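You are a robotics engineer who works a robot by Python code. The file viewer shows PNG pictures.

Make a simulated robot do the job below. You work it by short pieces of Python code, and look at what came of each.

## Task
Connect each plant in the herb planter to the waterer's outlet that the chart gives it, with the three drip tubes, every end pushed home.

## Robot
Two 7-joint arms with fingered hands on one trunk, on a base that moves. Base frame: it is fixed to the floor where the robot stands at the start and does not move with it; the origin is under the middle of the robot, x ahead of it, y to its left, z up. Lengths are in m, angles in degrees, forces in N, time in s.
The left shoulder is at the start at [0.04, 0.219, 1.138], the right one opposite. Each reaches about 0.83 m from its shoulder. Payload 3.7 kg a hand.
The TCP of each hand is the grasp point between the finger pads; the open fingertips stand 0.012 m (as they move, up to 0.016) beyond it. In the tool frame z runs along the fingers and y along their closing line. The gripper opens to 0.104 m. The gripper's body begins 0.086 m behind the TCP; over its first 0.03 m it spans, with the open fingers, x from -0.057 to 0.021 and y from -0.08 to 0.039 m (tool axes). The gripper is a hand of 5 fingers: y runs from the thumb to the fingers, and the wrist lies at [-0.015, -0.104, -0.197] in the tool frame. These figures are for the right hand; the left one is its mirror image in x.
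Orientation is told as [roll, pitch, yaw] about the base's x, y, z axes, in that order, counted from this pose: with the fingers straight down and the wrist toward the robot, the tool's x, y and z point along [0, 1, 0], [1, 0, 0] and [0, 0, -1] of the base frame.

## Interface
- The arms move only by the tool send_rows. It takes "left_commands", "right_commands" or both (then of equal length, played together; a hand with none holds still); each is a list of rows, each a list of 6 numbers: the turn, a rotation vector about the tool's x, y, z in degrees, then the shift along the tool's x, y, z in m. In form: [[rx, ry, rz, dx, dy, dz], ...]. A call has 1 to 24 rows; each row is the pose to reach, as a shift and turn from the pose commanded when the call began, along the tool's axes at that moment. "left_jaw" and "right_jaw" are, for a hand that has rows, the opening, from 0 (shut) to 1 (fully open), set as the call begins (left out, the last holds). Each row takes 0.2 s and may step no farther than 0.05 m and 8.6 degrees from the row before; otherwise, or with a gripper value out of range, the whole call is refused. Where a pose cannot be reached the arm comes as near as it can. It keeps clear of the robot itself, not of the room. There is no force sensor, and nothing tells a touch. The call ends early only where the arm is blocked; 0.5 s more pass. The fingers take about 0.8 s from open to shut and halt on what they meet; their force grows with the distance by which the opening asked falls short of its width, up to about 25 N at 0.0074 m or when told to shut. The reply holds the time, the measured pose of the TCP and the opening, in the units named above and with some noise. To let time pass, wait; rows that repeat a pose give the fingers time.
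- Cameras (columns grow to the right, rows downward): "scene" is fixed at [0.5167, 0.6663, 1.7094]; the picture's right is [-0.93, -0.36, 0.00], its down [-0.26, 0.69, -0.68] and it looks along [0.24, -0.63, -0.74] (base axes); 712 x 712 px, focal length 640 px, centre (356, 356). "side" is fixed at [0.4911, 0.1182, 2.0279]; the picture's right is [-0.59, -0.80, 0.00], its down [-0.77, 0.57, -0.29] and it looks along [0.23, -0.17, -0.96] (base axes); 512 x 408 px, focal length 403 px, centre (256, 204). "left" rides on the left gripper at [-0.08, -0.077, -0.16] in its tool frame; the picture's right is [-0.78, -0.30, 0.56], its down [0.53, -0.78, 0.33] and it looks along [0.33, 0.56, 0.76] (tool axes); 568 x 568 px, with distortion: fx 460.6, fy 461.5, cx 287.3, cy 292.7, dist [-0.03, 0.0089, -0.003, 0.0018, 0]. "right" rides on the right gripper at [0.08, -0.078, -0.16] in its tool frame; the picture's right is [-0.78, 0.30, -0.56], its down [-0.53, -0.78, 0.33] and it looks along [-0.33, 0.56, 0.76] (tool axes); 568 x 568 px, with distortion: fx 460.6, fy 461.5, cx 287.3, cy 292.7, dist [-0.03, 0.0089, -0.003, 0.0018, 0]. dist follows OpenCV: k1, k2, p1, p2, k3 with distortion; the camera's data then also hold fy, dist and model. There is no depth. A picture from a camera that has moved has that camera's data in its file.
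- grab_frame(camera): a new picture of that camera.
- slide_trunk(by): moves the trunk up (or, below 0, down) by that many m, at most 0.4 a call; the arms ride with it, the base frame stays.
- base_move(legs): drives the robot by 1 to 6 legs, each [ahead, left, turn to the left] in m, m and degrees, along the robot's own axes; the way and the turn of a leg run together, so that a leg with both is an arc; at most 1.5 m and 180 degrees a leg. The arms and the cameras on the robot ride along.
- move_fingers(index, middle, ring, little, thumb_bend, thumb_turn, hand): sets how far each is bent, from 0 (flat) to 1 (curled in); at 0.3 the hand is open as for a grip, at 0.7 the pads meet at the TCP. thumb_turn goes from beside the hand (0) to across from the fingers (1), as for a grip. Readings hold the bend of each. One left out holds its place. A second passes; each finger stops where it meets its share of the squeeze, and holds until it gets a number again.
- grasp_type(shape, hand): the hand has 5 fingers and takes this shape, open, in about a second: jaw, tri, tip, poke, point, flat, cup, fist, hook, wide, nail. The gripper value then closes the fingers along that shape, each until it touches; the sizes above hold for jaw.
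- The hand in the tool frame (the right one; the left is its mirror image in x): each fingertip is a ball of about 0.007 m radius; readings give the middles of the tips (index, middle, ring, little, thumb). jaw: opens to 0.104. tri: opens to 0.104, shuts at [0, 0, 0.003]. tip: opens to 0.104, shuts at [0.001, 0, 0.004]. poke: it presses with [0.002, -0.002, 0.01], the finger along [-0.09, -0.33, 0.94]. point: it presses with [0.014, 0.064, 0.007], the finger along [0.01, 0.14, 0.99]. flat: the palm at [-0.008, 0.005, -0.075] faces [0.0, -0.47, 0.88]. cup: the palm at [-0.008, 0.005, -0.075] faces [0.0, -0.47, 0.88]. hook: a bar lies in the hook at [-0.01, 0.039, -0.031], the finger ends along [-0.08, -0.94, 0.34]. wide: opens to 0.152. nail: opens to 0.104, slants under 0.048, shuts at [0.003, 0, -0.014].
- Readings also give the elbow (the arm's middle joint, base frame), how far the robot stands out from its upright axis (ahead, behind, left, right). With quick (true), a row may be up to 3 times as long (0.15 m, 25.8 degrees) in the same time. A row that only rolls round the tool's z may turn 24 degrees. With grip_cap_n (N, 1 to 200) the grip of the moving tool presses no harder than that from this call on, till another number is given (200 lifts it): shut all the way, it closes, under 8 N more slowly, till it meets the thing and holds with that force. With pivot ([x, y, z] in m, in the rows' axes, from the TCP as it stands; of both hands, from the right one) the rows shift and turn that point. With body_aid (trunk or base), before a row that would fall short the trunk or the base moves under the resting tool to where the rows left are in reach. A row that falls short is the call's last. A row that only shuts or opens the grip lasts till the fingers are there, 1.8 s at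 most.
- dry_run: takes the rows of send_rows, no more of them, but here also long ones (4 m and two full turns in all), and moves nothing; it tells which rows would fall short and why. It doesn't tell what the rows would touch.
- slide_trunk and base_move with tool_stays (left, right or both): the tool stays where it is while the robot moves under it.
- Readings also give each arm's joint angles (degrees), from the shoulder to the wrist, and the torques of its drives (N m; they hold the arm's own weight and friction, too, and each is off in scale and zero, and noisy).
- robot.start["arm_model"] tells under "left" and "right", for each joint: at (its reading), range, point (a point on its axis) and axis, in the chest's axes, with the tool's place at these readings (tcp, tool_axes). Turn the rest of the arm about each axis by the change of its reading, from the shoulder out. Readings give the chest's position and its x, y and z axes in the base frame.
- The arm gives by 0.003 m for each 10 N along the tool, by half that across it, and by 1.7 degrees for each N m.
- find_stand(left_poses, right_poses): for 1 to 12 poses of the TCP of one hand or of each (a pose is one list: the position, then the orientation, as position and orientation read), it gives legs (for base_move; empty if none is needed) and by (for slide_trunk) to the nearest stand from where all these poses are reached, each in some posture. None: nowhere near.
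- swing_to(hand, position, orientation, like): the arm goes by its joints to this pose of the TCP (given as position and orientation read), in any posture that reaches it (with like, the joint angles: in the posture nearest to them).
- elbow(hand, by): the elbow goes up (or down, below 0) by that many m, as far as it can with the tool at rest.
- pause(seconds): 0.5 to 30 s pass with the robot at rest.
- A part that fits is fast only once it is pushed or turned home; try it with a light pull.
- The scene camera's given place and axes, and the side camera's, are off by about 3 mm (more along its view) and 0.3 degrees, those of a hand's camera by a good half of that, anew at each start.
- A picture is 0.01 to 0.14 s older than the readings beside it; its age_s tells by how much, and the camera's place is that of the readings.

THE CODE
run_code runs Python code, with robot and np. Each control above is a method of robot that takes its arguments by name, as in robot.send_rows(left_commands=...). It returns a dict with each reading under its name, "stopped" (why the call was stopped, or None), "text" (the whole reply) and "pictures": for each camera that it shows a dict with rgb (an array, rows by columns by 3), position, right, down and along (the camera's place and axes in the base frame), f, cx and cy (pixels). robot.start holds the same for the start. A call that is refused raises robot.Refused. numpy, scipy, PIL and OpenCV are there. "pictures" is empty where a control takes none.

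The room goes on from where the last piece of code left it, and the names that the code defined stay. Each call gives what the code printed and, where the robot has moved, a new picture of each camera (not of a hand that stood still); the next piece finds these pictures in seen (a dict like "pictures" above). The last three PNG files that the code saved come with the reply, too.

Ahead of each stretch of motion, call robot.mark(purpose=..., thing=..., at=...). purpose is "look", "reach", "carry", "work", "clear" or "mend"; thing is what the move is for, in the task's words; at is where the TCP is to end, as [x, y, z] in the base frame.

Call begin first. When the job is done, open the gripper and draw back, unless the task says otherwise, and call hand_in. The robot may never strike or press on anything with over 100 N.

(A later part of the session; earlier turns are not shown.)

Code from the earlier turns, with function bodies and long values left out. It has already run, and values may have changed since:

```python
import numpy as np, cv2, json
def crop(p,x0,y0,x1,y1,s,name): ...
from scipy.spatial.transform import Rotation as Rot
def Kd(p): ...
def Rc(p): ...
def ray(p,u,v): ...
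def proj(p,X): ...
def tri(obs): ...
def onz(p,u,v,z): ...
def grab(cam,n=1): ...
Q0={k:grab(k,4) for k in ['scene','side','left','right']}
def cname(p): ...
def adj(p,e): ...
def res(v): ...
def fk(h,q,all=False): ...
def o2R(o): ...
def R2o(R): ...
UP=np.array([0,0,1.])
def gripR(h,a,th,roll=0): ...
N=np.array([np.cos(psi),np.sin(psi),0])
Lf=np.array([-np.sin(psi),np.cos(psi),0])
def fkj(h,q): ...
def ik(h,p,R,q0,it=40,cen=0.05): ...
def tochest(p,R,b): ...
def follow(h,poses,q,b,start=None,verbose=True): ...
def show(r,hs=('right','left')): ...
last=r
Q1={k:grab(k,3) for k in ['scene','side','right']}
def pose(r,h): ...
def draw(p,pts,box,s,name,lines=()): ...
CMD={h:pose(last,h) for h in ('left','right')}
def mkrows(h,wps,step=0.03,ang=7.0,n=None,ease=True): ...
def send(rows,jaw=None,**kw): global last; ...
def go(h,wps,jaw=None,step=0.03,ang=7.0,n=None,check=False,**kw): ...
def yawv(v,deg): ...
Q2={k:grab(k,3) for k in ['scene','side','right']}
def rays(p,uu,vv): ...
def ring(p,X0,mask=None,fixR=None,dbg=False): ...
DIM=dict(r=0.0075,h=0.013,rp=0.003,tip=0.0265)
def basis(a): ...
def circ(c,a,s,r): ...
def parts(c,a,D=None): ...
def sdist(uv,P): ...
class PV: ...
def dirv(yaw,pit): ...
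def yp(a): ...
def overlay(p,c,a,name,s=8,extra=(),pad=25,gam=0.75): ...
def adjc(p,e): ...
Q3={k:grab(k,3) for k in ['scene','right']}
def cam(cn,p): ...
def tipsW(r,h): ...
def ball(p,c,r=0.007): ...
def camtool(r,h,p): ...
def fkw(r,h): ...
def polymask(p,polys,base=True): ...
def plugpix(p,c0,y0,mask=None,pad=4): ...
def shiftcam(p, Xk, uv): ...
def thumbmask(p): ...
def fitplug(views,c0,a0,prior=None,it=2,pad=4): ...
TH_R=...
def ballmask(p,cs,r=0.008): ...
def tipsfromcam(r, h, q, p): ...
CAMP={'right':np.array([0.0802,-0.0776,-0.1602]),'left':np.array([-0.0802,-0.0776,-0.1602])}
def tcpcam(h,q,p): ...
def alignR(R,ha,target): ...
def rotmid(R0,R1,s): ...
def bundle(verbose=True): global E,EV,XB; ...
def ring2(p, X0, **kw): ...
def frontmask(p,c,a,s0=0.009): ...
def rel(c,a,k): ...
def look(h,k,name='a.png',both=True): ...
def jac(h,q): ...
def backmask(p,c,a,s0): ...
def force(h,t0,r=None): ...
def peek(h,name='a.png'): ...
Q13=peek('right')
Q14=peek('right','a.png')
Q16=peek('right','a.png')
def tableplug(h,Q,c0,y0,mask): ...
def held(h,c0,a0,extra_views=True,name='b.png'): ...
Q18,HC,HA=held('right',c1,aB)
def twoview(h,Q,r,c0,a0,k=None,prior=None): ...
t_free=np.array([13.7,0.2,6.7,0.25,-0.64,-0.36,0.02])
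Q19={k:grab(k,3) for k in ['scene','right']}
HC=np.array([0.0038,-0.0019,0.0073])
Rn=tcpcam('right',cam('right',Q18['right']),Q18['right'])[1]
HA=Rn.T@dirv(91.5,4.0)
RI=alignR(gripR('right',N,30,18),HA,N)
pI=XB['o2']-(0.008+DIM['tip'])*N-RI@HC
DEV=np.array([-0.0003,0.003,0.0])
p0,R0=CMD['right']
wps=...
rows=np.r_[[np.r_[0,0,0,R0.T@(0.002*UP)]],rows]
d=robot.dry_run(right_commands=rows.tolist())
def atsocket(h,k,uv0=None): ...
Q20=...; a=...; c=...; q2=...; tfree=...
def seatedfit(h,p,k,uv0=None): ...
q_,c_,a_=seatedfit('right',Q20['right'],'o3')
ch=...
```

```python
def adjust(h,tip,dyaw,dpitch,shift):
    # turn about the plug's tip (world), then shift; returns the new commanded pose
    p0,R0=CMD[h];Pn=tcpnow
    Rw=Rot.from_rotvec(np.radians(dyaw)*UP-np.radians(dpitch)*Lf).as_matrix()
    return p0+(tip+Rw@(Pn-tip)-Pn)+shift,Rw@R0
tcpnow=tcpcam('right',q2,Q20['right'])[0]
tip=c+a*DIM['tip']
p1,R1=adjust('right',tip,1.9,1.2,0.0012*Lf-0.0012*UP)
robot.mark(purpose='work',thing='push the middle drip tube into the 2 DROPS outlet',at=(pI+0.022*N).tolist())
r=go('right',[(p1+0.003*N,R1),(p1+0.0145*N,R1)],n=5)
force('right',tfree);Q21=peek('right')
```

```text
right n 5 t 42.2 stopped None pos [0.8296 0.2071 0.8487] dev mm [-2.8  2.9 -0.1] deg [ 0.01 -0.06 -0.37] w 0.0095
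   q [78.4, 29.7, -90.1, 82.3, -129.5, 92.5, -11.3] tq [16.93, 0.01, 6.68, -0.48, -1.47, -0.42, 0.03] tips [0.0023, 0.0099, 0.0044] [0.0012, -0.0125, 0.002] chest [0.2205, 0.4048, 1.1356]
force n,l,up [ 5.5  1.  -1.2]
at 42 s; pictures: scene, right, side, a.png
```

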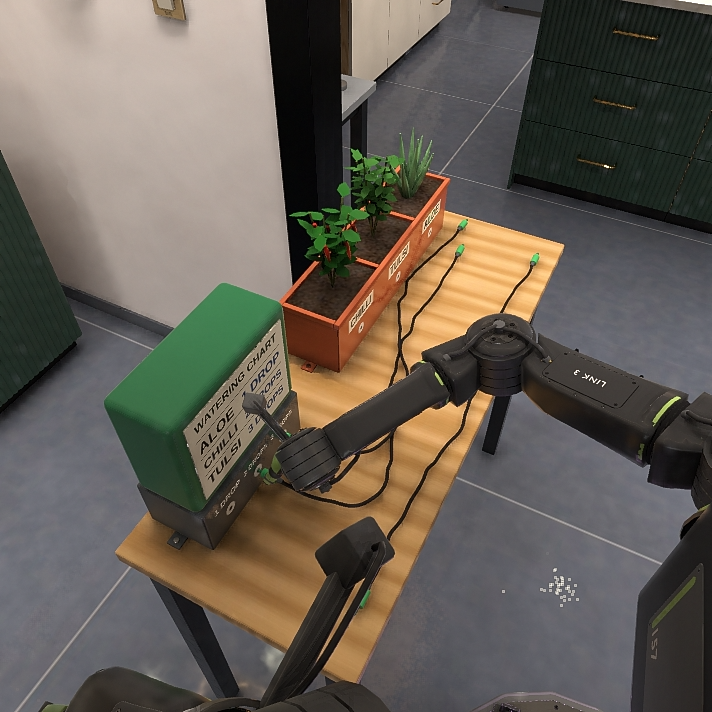

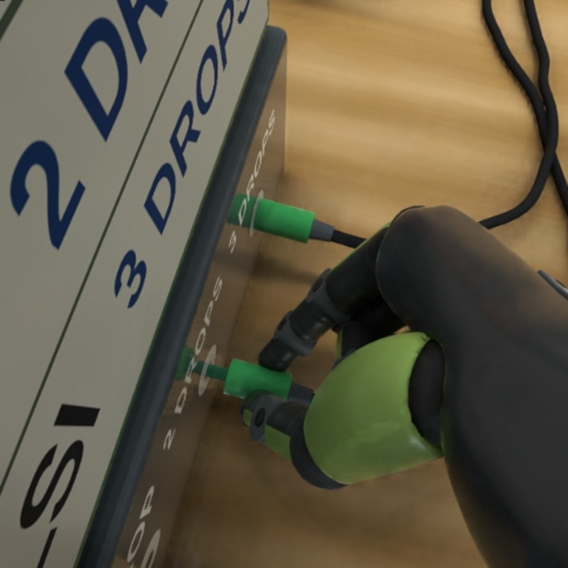

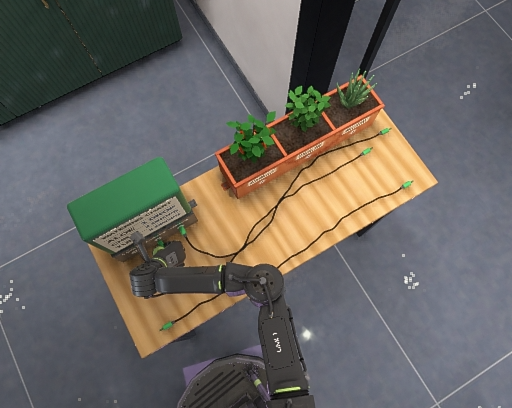

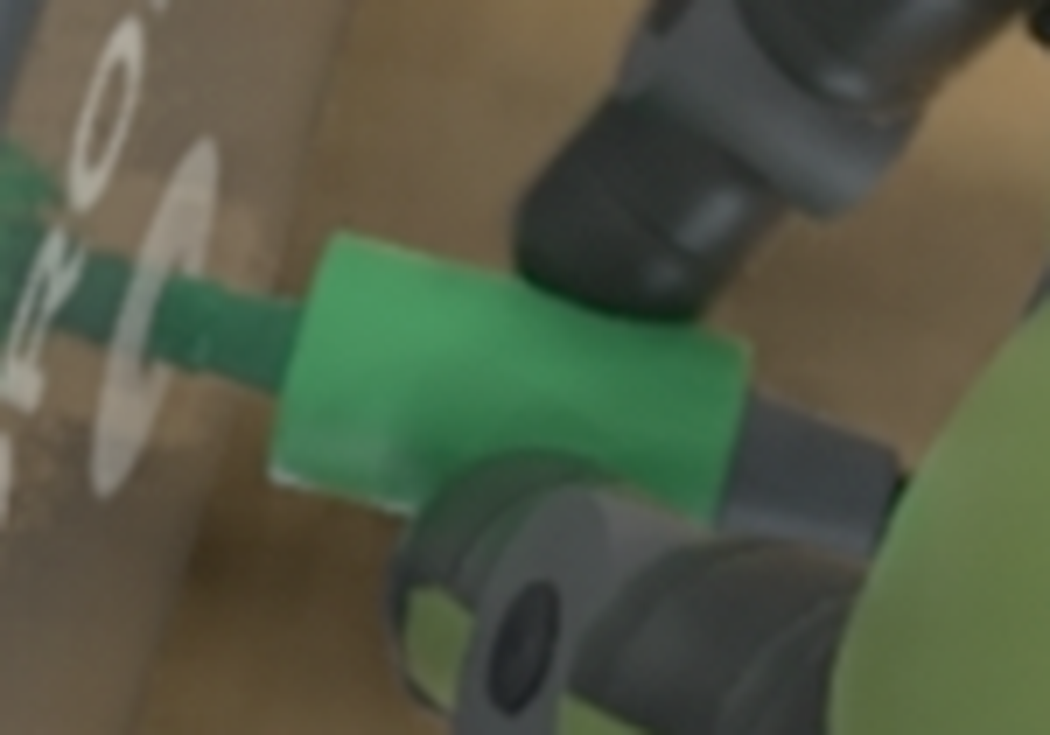

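```python
p0,R0=CMD['right']
DN=-(np.cos(np.radians(18))*UP-np.sin(np.radians(18))*Lf)*1.0
r=go('right',[(p0+0.005*N+0.0006*DN,R0),(p0+0.0135*N+0.0022*DN,R0)],n=3)
force('right',tfree);Q22=peek('right')
```

```text
right n 3 t 43.5 stopped None pos [0.8366 0.2054 0.8494] dev mm [-9.3  2.   2.7] deg [-0.02  0.33 -0.25] w 0.0075
   q [78.6, 28.3, -90.0, 78.7, -129.1, 91.4, -13.2] tq [18.22, 0.75, 6.86, -2.34, -2.92, -2.06, 0.25] tips [0.0011, 0.0109, 0.0041] [-0.002, -0.0125, 0.0022] chest [0.2166, 0.4035, 1.1353]
force n,l,up [18.3  2.2 -5.8]
at 44 s; pictures: scene, right, left, side, a.png
```

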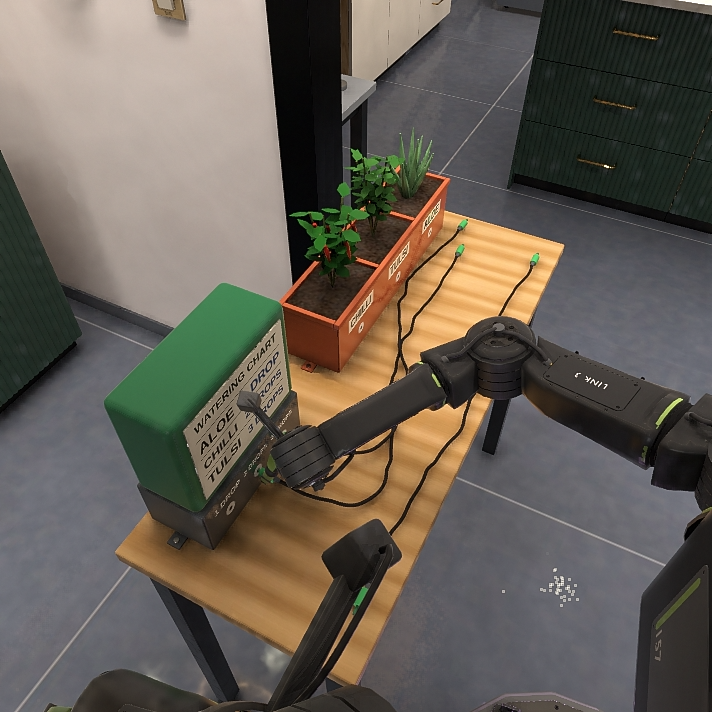

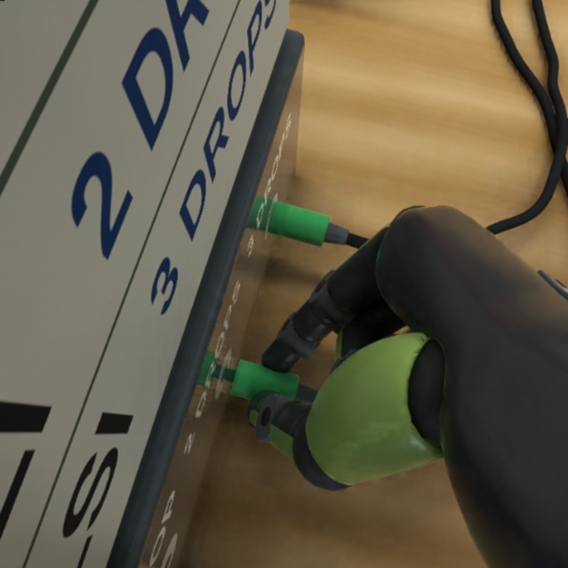

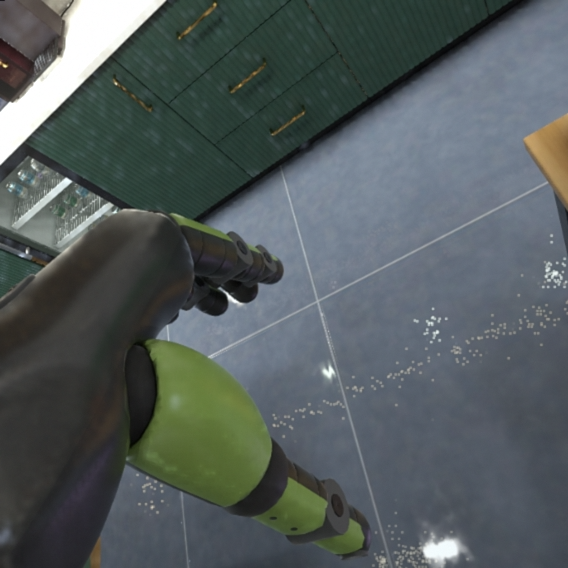

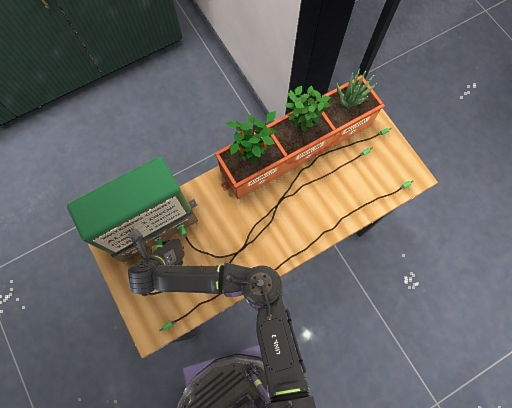

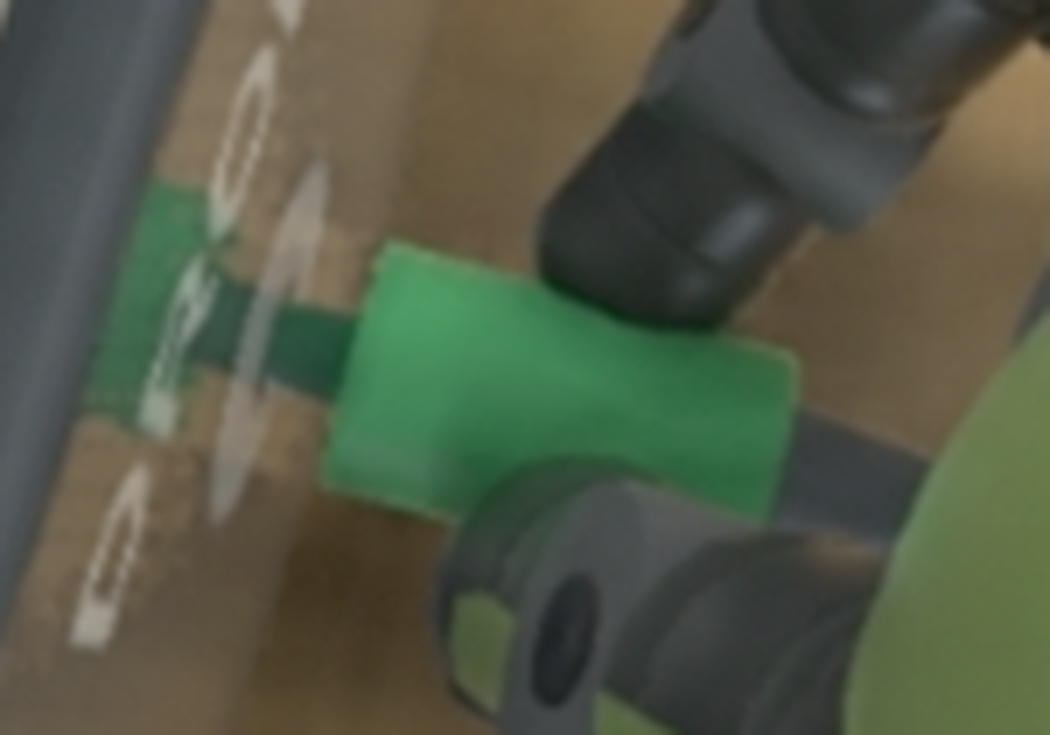

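```python
p0,R0=CMD['right']
r=go('right',[(p0+0.0062*N-0.0007*DN,R0)],n=2)
force('right',tfree);Q23=peek('right')
```

```text
right n 2 t 44.4 stopped None pos [0.8433 0.2044 0.8522] dev mm [-8.7  1.9  4.8] deg [-0.11  0.44 -0.52] w 0.007
   q [78.9, 27.6, -89.9, 76.7, -128.8, 91.1, -14.3] tq [17.79, -0.68, 6.57, -2.57, -2.89, -2.68, 0.15] tips [0.0017, 0.0089, 0.0045] [-0.0071, -0.0109, 0.0007] chest [0.2159, 0.4048, 1.1358]
force n,l,up [20.7  3.8 -8.5]
at 44 s; pictures: scene, right, side, a.png
```

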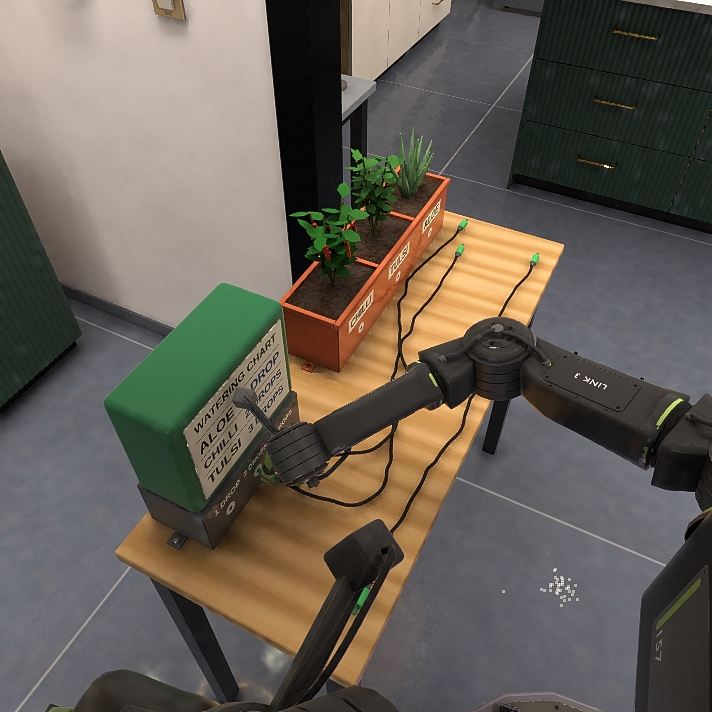

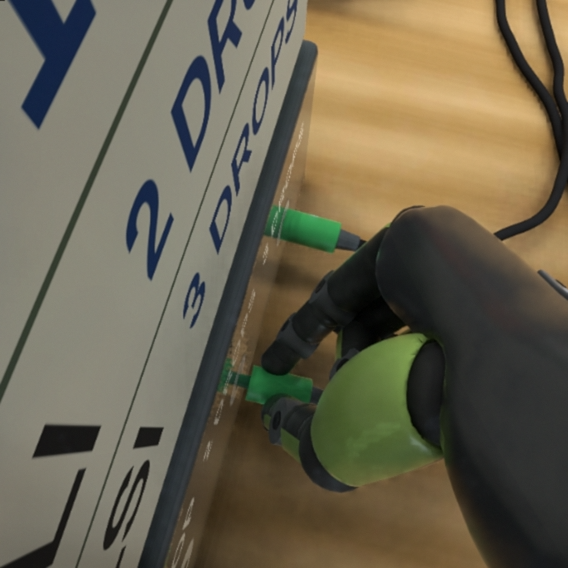

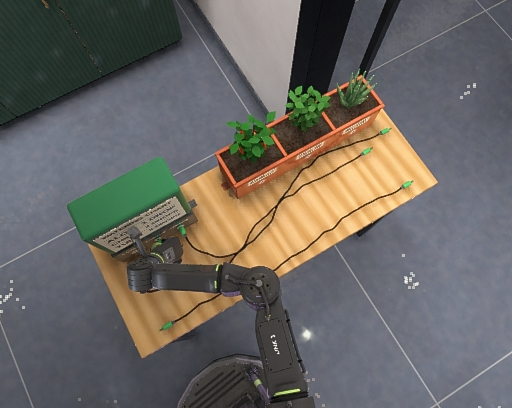

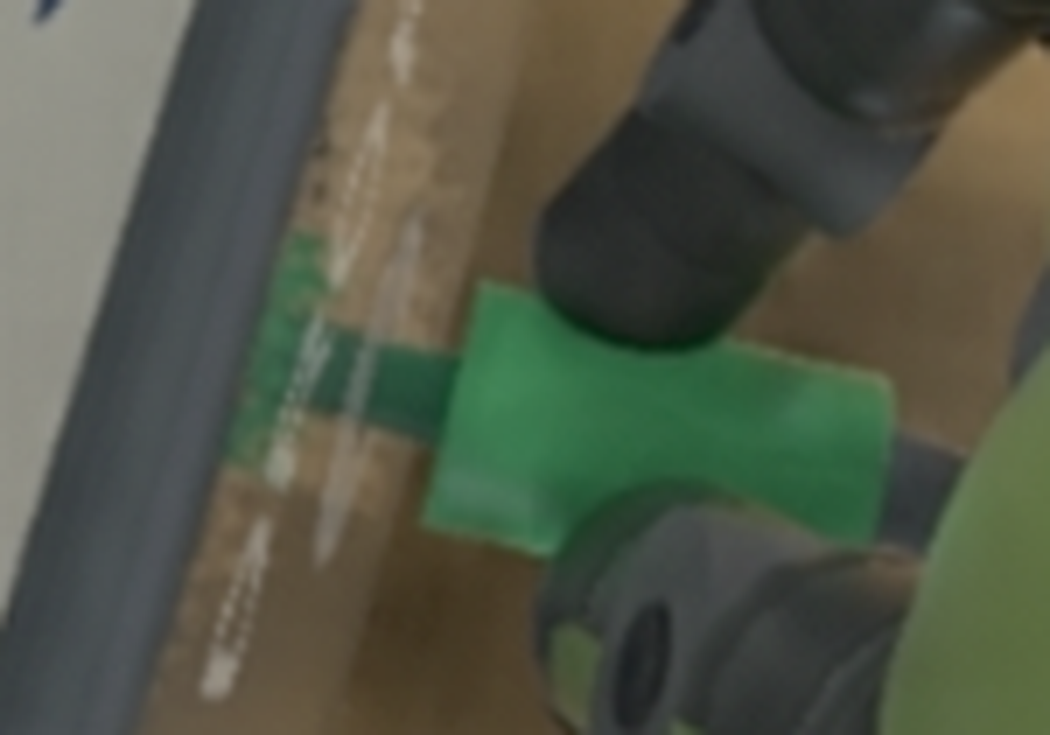

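```python
robot.mark(purpose='mend',thing='middle drip tube in the 2 DROPS outlet',at=(XB['o2']-0.026*N).tolist())
p0,R0=CMD['right']
r=go('right',[(p0-0.009*N-0.0035*DN,R0)],n=2)
force('right',tfree)
p=grab('right');Pn,Rn=tcpcam('right',cam('right',p),p)
PT=np.array([0.001,-0.0012,0.0036])
tg=XB['o2']-0.0230*N-0.0012*UP-Rn@PT;print('shift',(np.array([N,Lf,UP])@(tg-Pn)*1000).round(1))
p0,R0=CMD['right']
rows=np.r_[np.zeros((1,6)),mkrows('right',[(p0+tg-Pn,R0)],n=2)]
r=send({'right':rows},{'right':0.24})
force('right',tfree);Q24=peek('right')
q=cam('right',Q24['right']);T=tipsfromcam(last,'right',q,Q24['right'])
B=np.array([N,Lf,UP]);print([(B@(t-XB['o2'])*1000).round(1) for t in (T[0],T[4])])
qs=cam('scene',Q24['scene']);overlay(qs,XB['o2']-0.0184*N,N,'b.png',extra=[circ(XB['o2'],N,0,0.011)],pad=10,s=16)
overlay(q,XB['o2']-0.0184*N,N,'c.png',extra=[circ(XB['o2'],N,0,0.011),ball(q,T[0]),ball(q,T[4])],pad=10)
```

```text
right n 2 t 45.2 stopped None pos [0.8417 0.2041 0.8508] dev mm [-1.2  1.7  0.1] deg [ 0.04  0.13 -0.51] w 0.0069
   q [79.0, 28.5, -89.9, 78.7, -129.1, 91.5, -13.2] tq [15.81, -1.31, 5.99, 0.35, -1.33, -0.93, 0.02] tips [0.0017, 0.0089, 0.0045] [-0.0063, -0.0105, 0.0008] chest [0.22, 0.4041, 1.1364]
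force n,l,up [ 6.9  2.8 -3.2]
shift [-8.2  1.8 -5.4]
right n 3 t 46.9 stopped None pos [0.835  0.208  0.8459] dev mm [-0.   2.9  0.6] deg [-0.02 -0.25 -0.43] w 0.0245
   q [78.2, 28.9, -90.2, 80.6, -129.8, 91.6, -11.7] tq [15.65, 0.7, 5.73, -0.07, -0.7, 0.21, -0.05] tips [0.0001, 0.0197, 0.0041] [0.0, -0.0212, 0.0029] chest [0.2209, 0.4027, 1.1352]
force n,l,up [ 1.2 -0.1 -1.8]
[array([-23.1, -18.6, -10.8]), array([-21.5,  20. ,   2.8])]
at 47 s; pictures: scene, right, left, side, a.png, b.png, c.png
```

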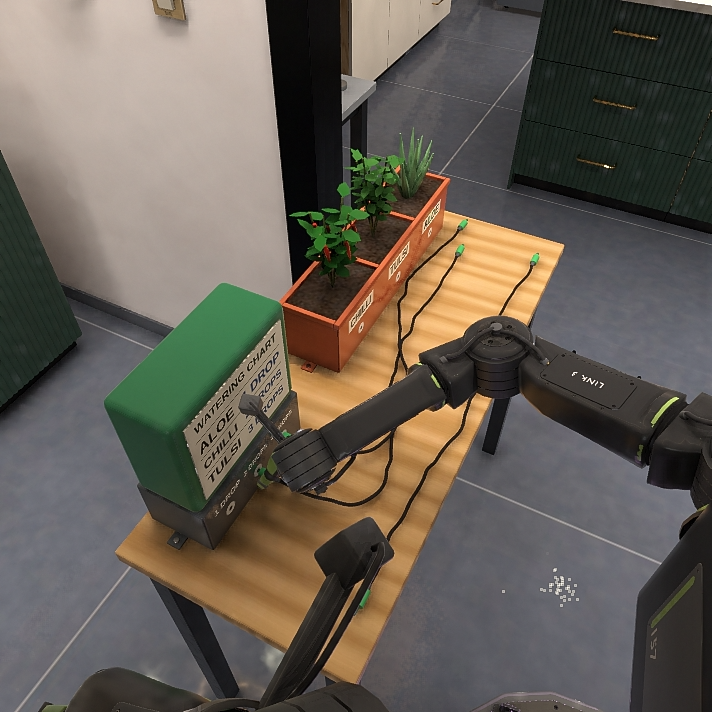

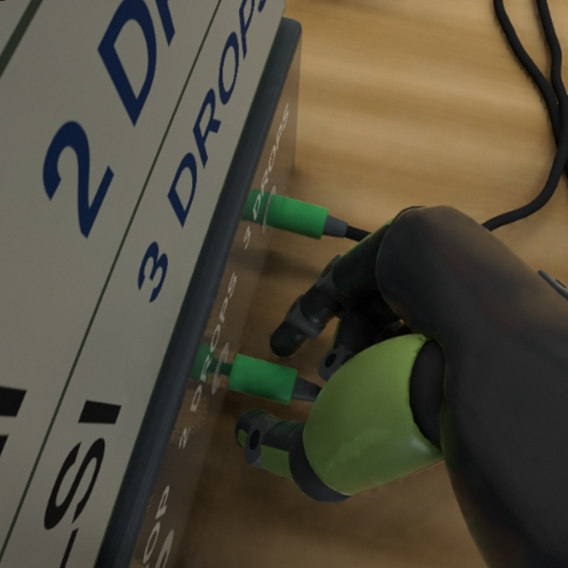

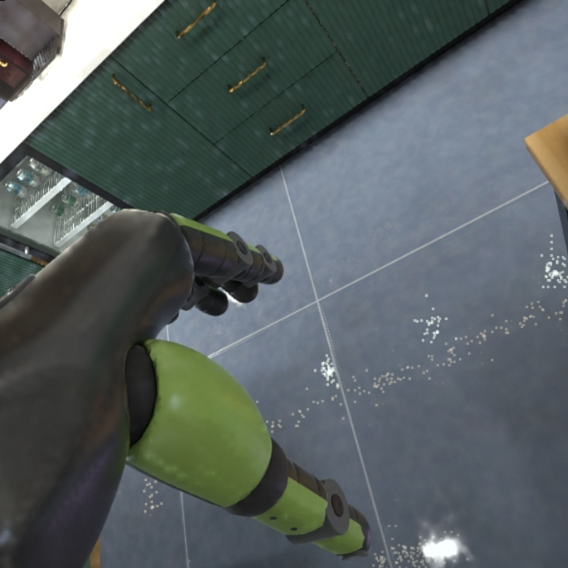

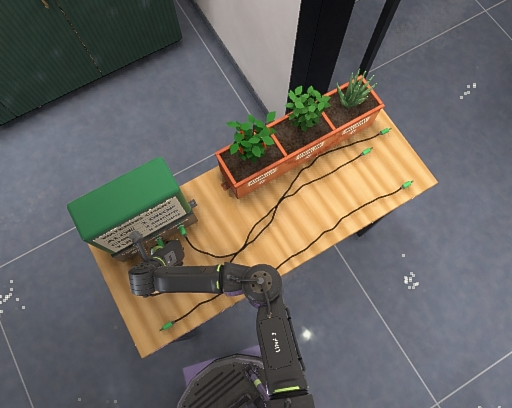

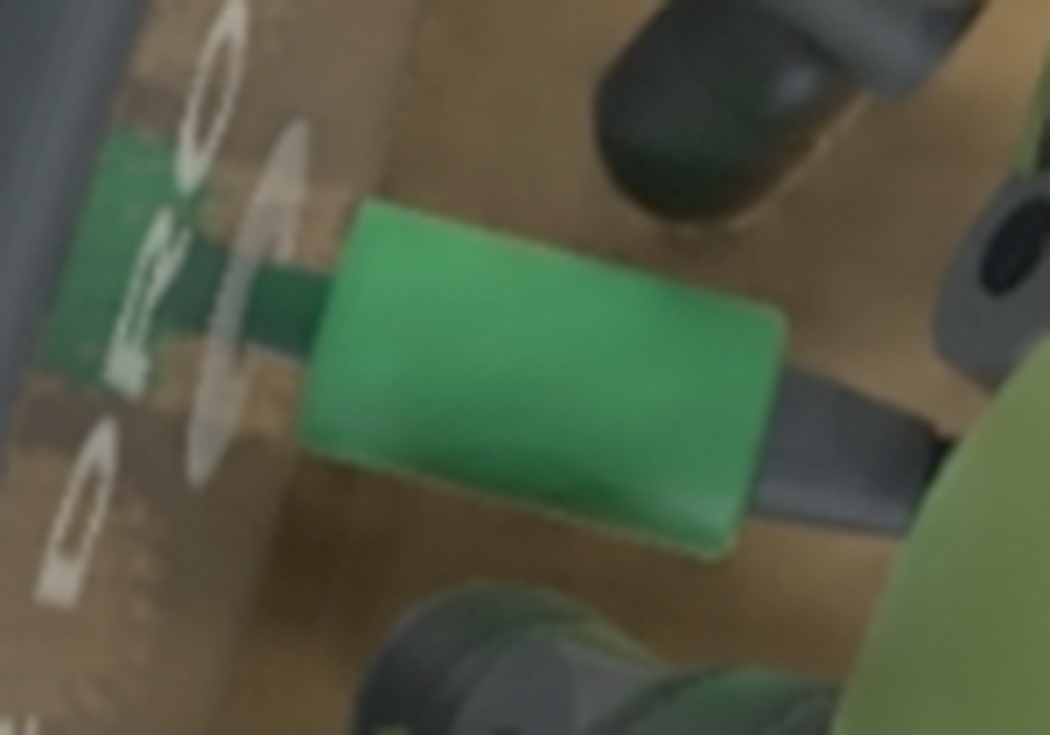

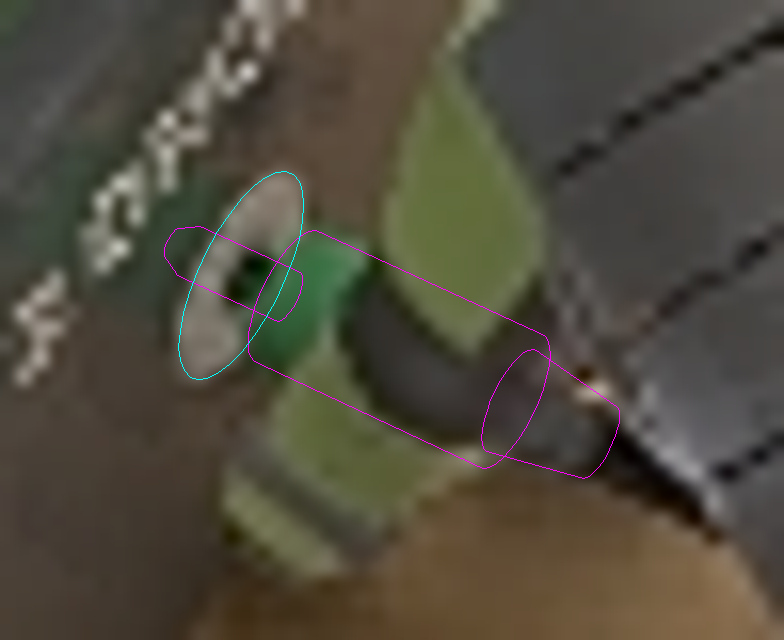

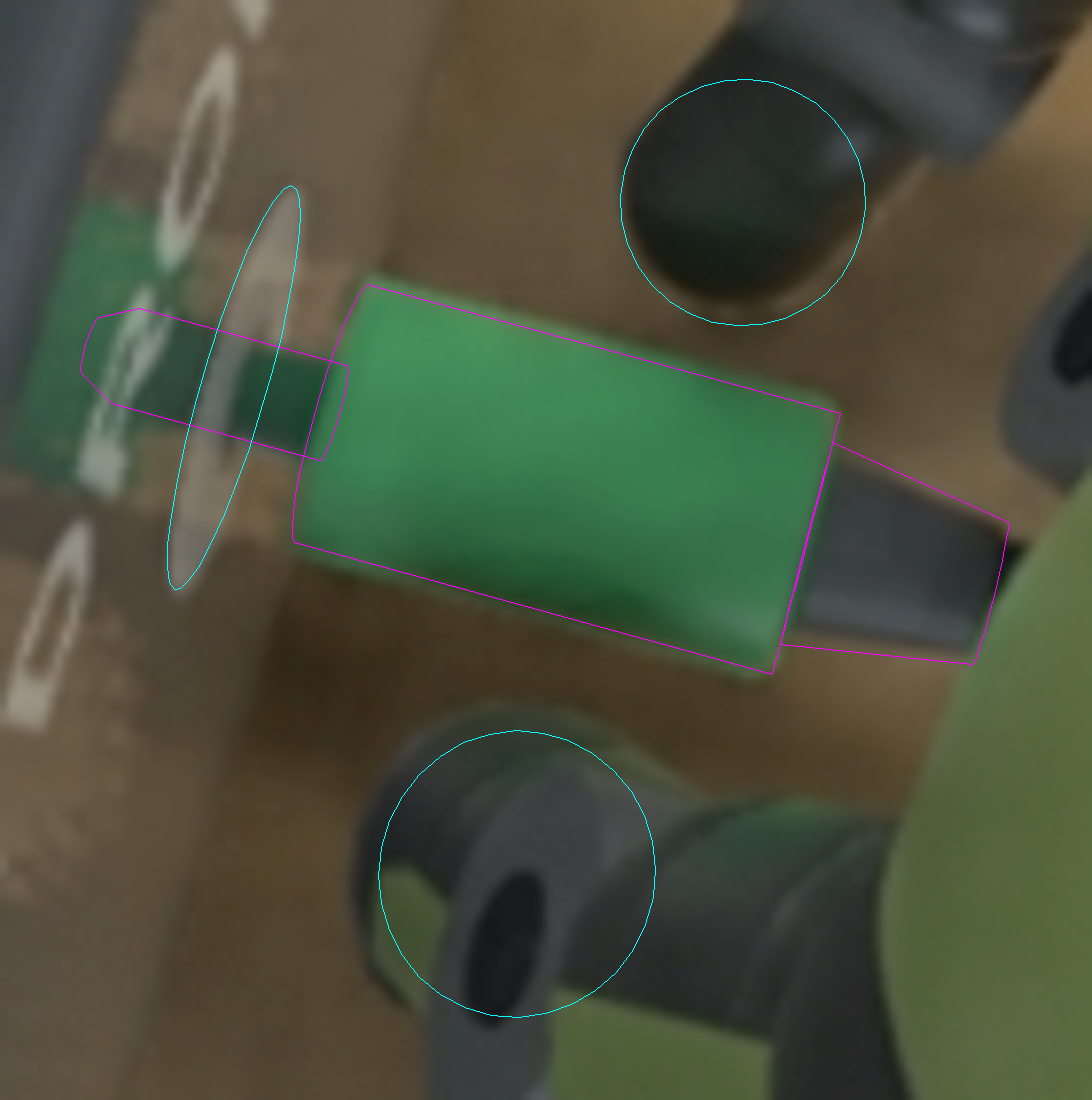

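```python
p0,R0=CMD['right']
r=go('right',[(p0+0.0027*UP-0.0005*Lf-0.0005*N,R0)],n=1)
r=send({'right':np.zeros((1,6))},{'right':0.0},grip_cap_n=25)
force('right',tfree);tq0=np.array(r['right_joint torques'])
robot.mark(purpose='work',thing='push the middle drip tube into the 2 DROPS outlet',at=(XB['o2']-0.02*N).tolist())
p0,R0=CMD['right']
r=go('right',[(p0+0.011*N+0.001*UP,R0)],n=3)
force('right',tfree);Q25=peek('right')
```

```text
right n 1 t 47.6 stopped None pos [0.8344 0.2052 0.8474] dev mm [-0.1  0.5 -0.6] deg [ 0.01 -0.06 -0.27] w 0.0245
   q [78.5, 29.2, -90.1, 81.0, -129.6, 91.8, -11.8] tq [16.16, 0.15, 6.14, 0.5, -0.68, 0.29, 0.03] tips [0.0001, 0.0197, 0.0041] [0.0, -0.0212, 0.0029] chest [0.221, 0.4027, 1.1352]
right n 1 t 49.1 stopped None pos [0.8343 0.2053 0.8477] dev mm [-0.2  0.6 -0.3] deg [ 0.01 -0.06 -0.27] w 0.0072
   q [78.5, 29.2, -90.1, 81.1, -129.6, 91.9, -11.8] tq [15.41, 0.73, 5.7, 0.35, -0.6, 0.23, -0.03] tips [0.0009, 0.0095, 0.0043] [0.0005, -0.0123, 0.0025] chest [0.221, 0.4027, 1.1352]
force n,l,up [ 0.5  0.1 -1.5]
right n 3 t 50.0 stopped None pos [0.8387 0.2048 0.8469] dev mm [-6.7  1.4 -2.1] deg [ 0.09  0.41 -0.32] w 0.0072
   q [78.6, 28.3, -90.1, 78.6, -129.0, 91.3, -13.3] tq [18.62, 0.32, 7.04, -2.21, -2.89, -1.75, 0.24] tips [0.0015, 0.0101, 0.0035] [-0.0022, -0.0132, 0.0018] chest [0.2162, 0.4044, 1.1352]
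force n,l,up [16.4  1.7 -4.1]
at 50 s; pictures: scene, right, side, a.png
```

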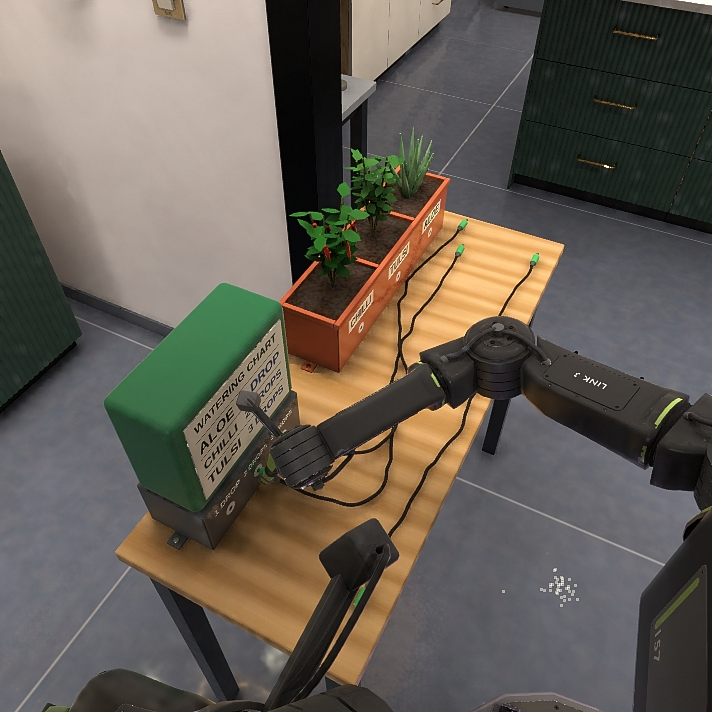

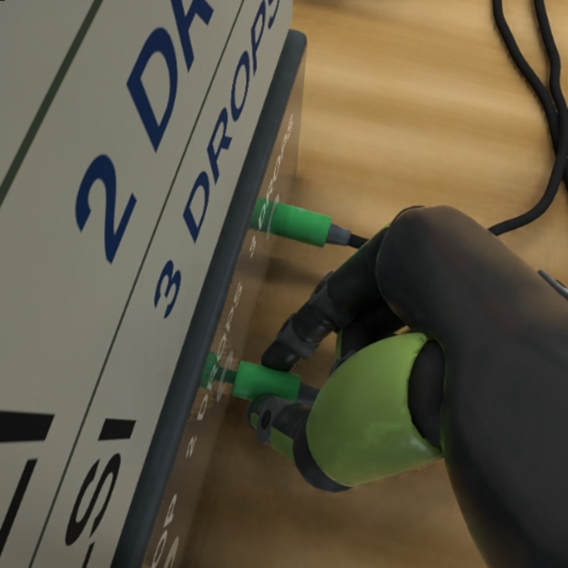

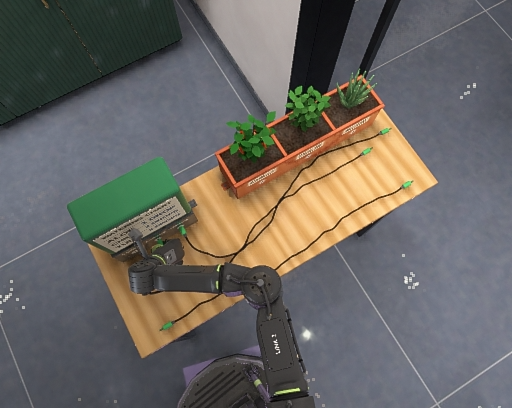

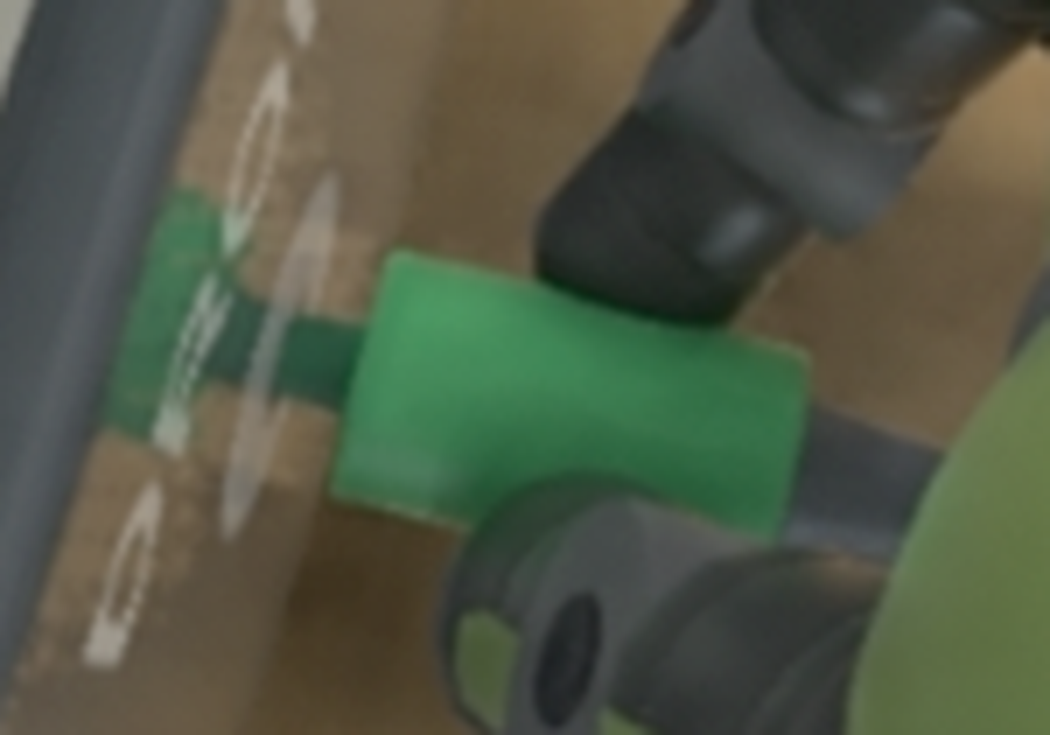

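```python
p0,R0=CMD['right']
r=go('right',[(p0+0.0018*UP-0.0004*Lf,R0),(p0+0.0022*UP-0.0004*Lf+0.003*N,R0)],n=3)
force('right',tq0);Q26=peek('right')
```

```text
right n 3 t 51.1 stopped None pos [0.843  0.2062 0.8496] dev mm [-5.3  3.5 -1.6] deg [ 0.11  0.5  -0.29] w 0.0072
   q [78.9, 27.9, -90.0, 77.4, -128.8, 91.1, -14.0] tq [19.71, 0.53, 7.56, -1.56, -2.85, -1.62, 0.28] tips [0.0015, 0.0101, 0.0035] [-0.0022, -0.0132, 0.0018] chest [0.2184, 0.4039, 1.1369]
force n,l,up [14.1  1.6  0.3]
at 51 s; pictures: scene, right, side, a.png
```

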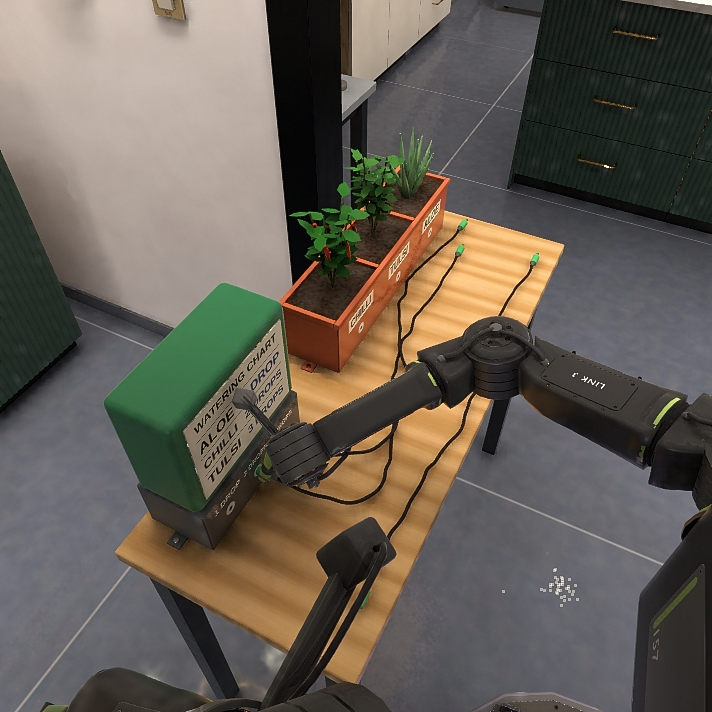

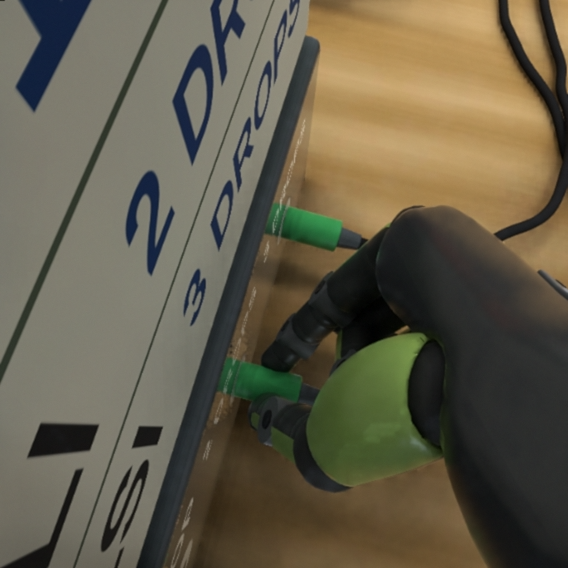

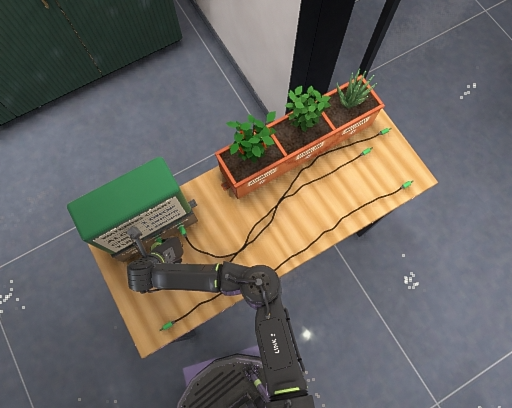

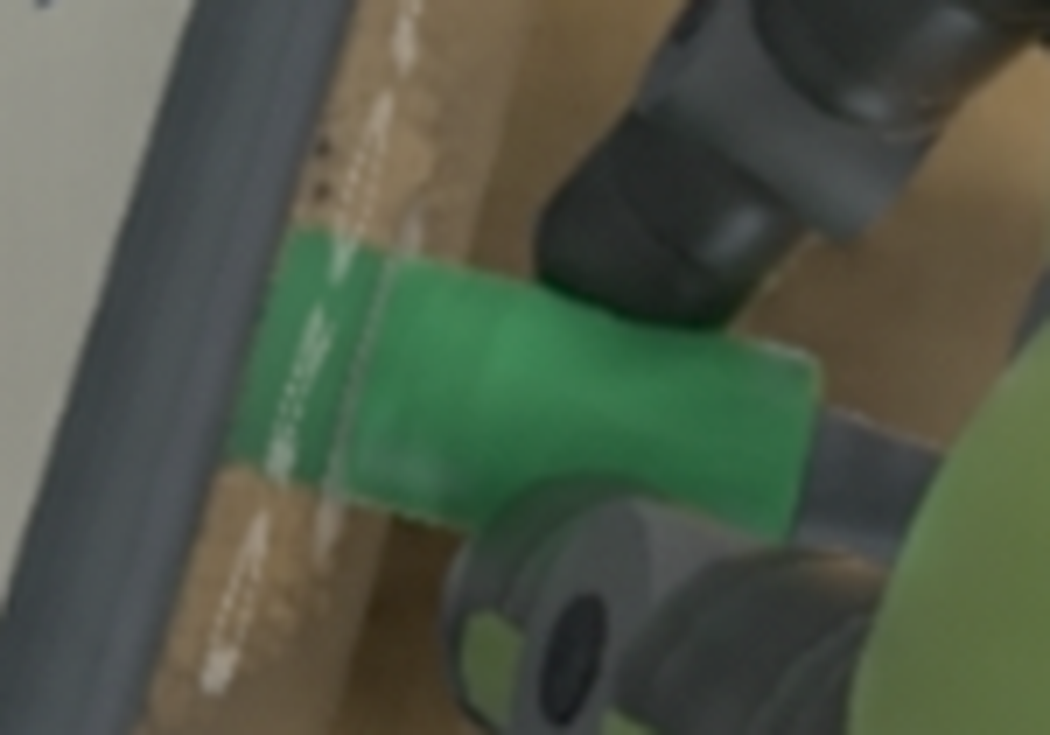

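```python
p0,R0=CMD['right']
r=go('right',[(p0+0.002*N+0.0003*UP,R0)],n=1)
force('right',tq0);Q27=peek('right','a.png')
p0,R0=CMD['right']
r=go('right',[(p0-0.0145*N-0.003*UP,R0)],n=3)
force('right',tq0);Q28=peek('right','b.png')
```

```text
right n 1 t 51.6 stopped None pos [0.8433 0.2062 0.8499] dev mm [-7.   3.7 -1.6] deg [ 0.02  0.61 -0.26] w 0.0072
   q [78.9, 27.8, -89.9, 77.0, -128.7, 90.9, -14.5] tq [20.87, 0.95, 7.74, -2.62, -3.51, -1.82, 0.33] tips [0.0015, 0.0101, 0.0035] [-0.0022, -0.0132, 0.0018] chest [0.2165, 0.4039, 1.1362]
force n,l,up [17.4  0.8  0.2]
right n 3 t 52.5 stopped None pos [0.8396 0.2059 0.8483] dev mm [ 3.7  1.8 -0.2] deg [ 0.14 -0.47 -0.3 ] w 0.0073
   q [78.6, 29.0, -90.0, 80.4, -129.7, 91.4, -12.2] tq [13.27, 0.61, 4.7, 1.11, 0.15, 0.84, -0.03] tips [0.0018, 0.0093, 0.0036] [0.002, -0.0123, 0.0019] chest [0.2227, 0.4038, 1.1359]
force n,l,up [-4.1 -0.9 -0.6]
at 52 s; pictures: scene, right, side, a.png, b.png
```

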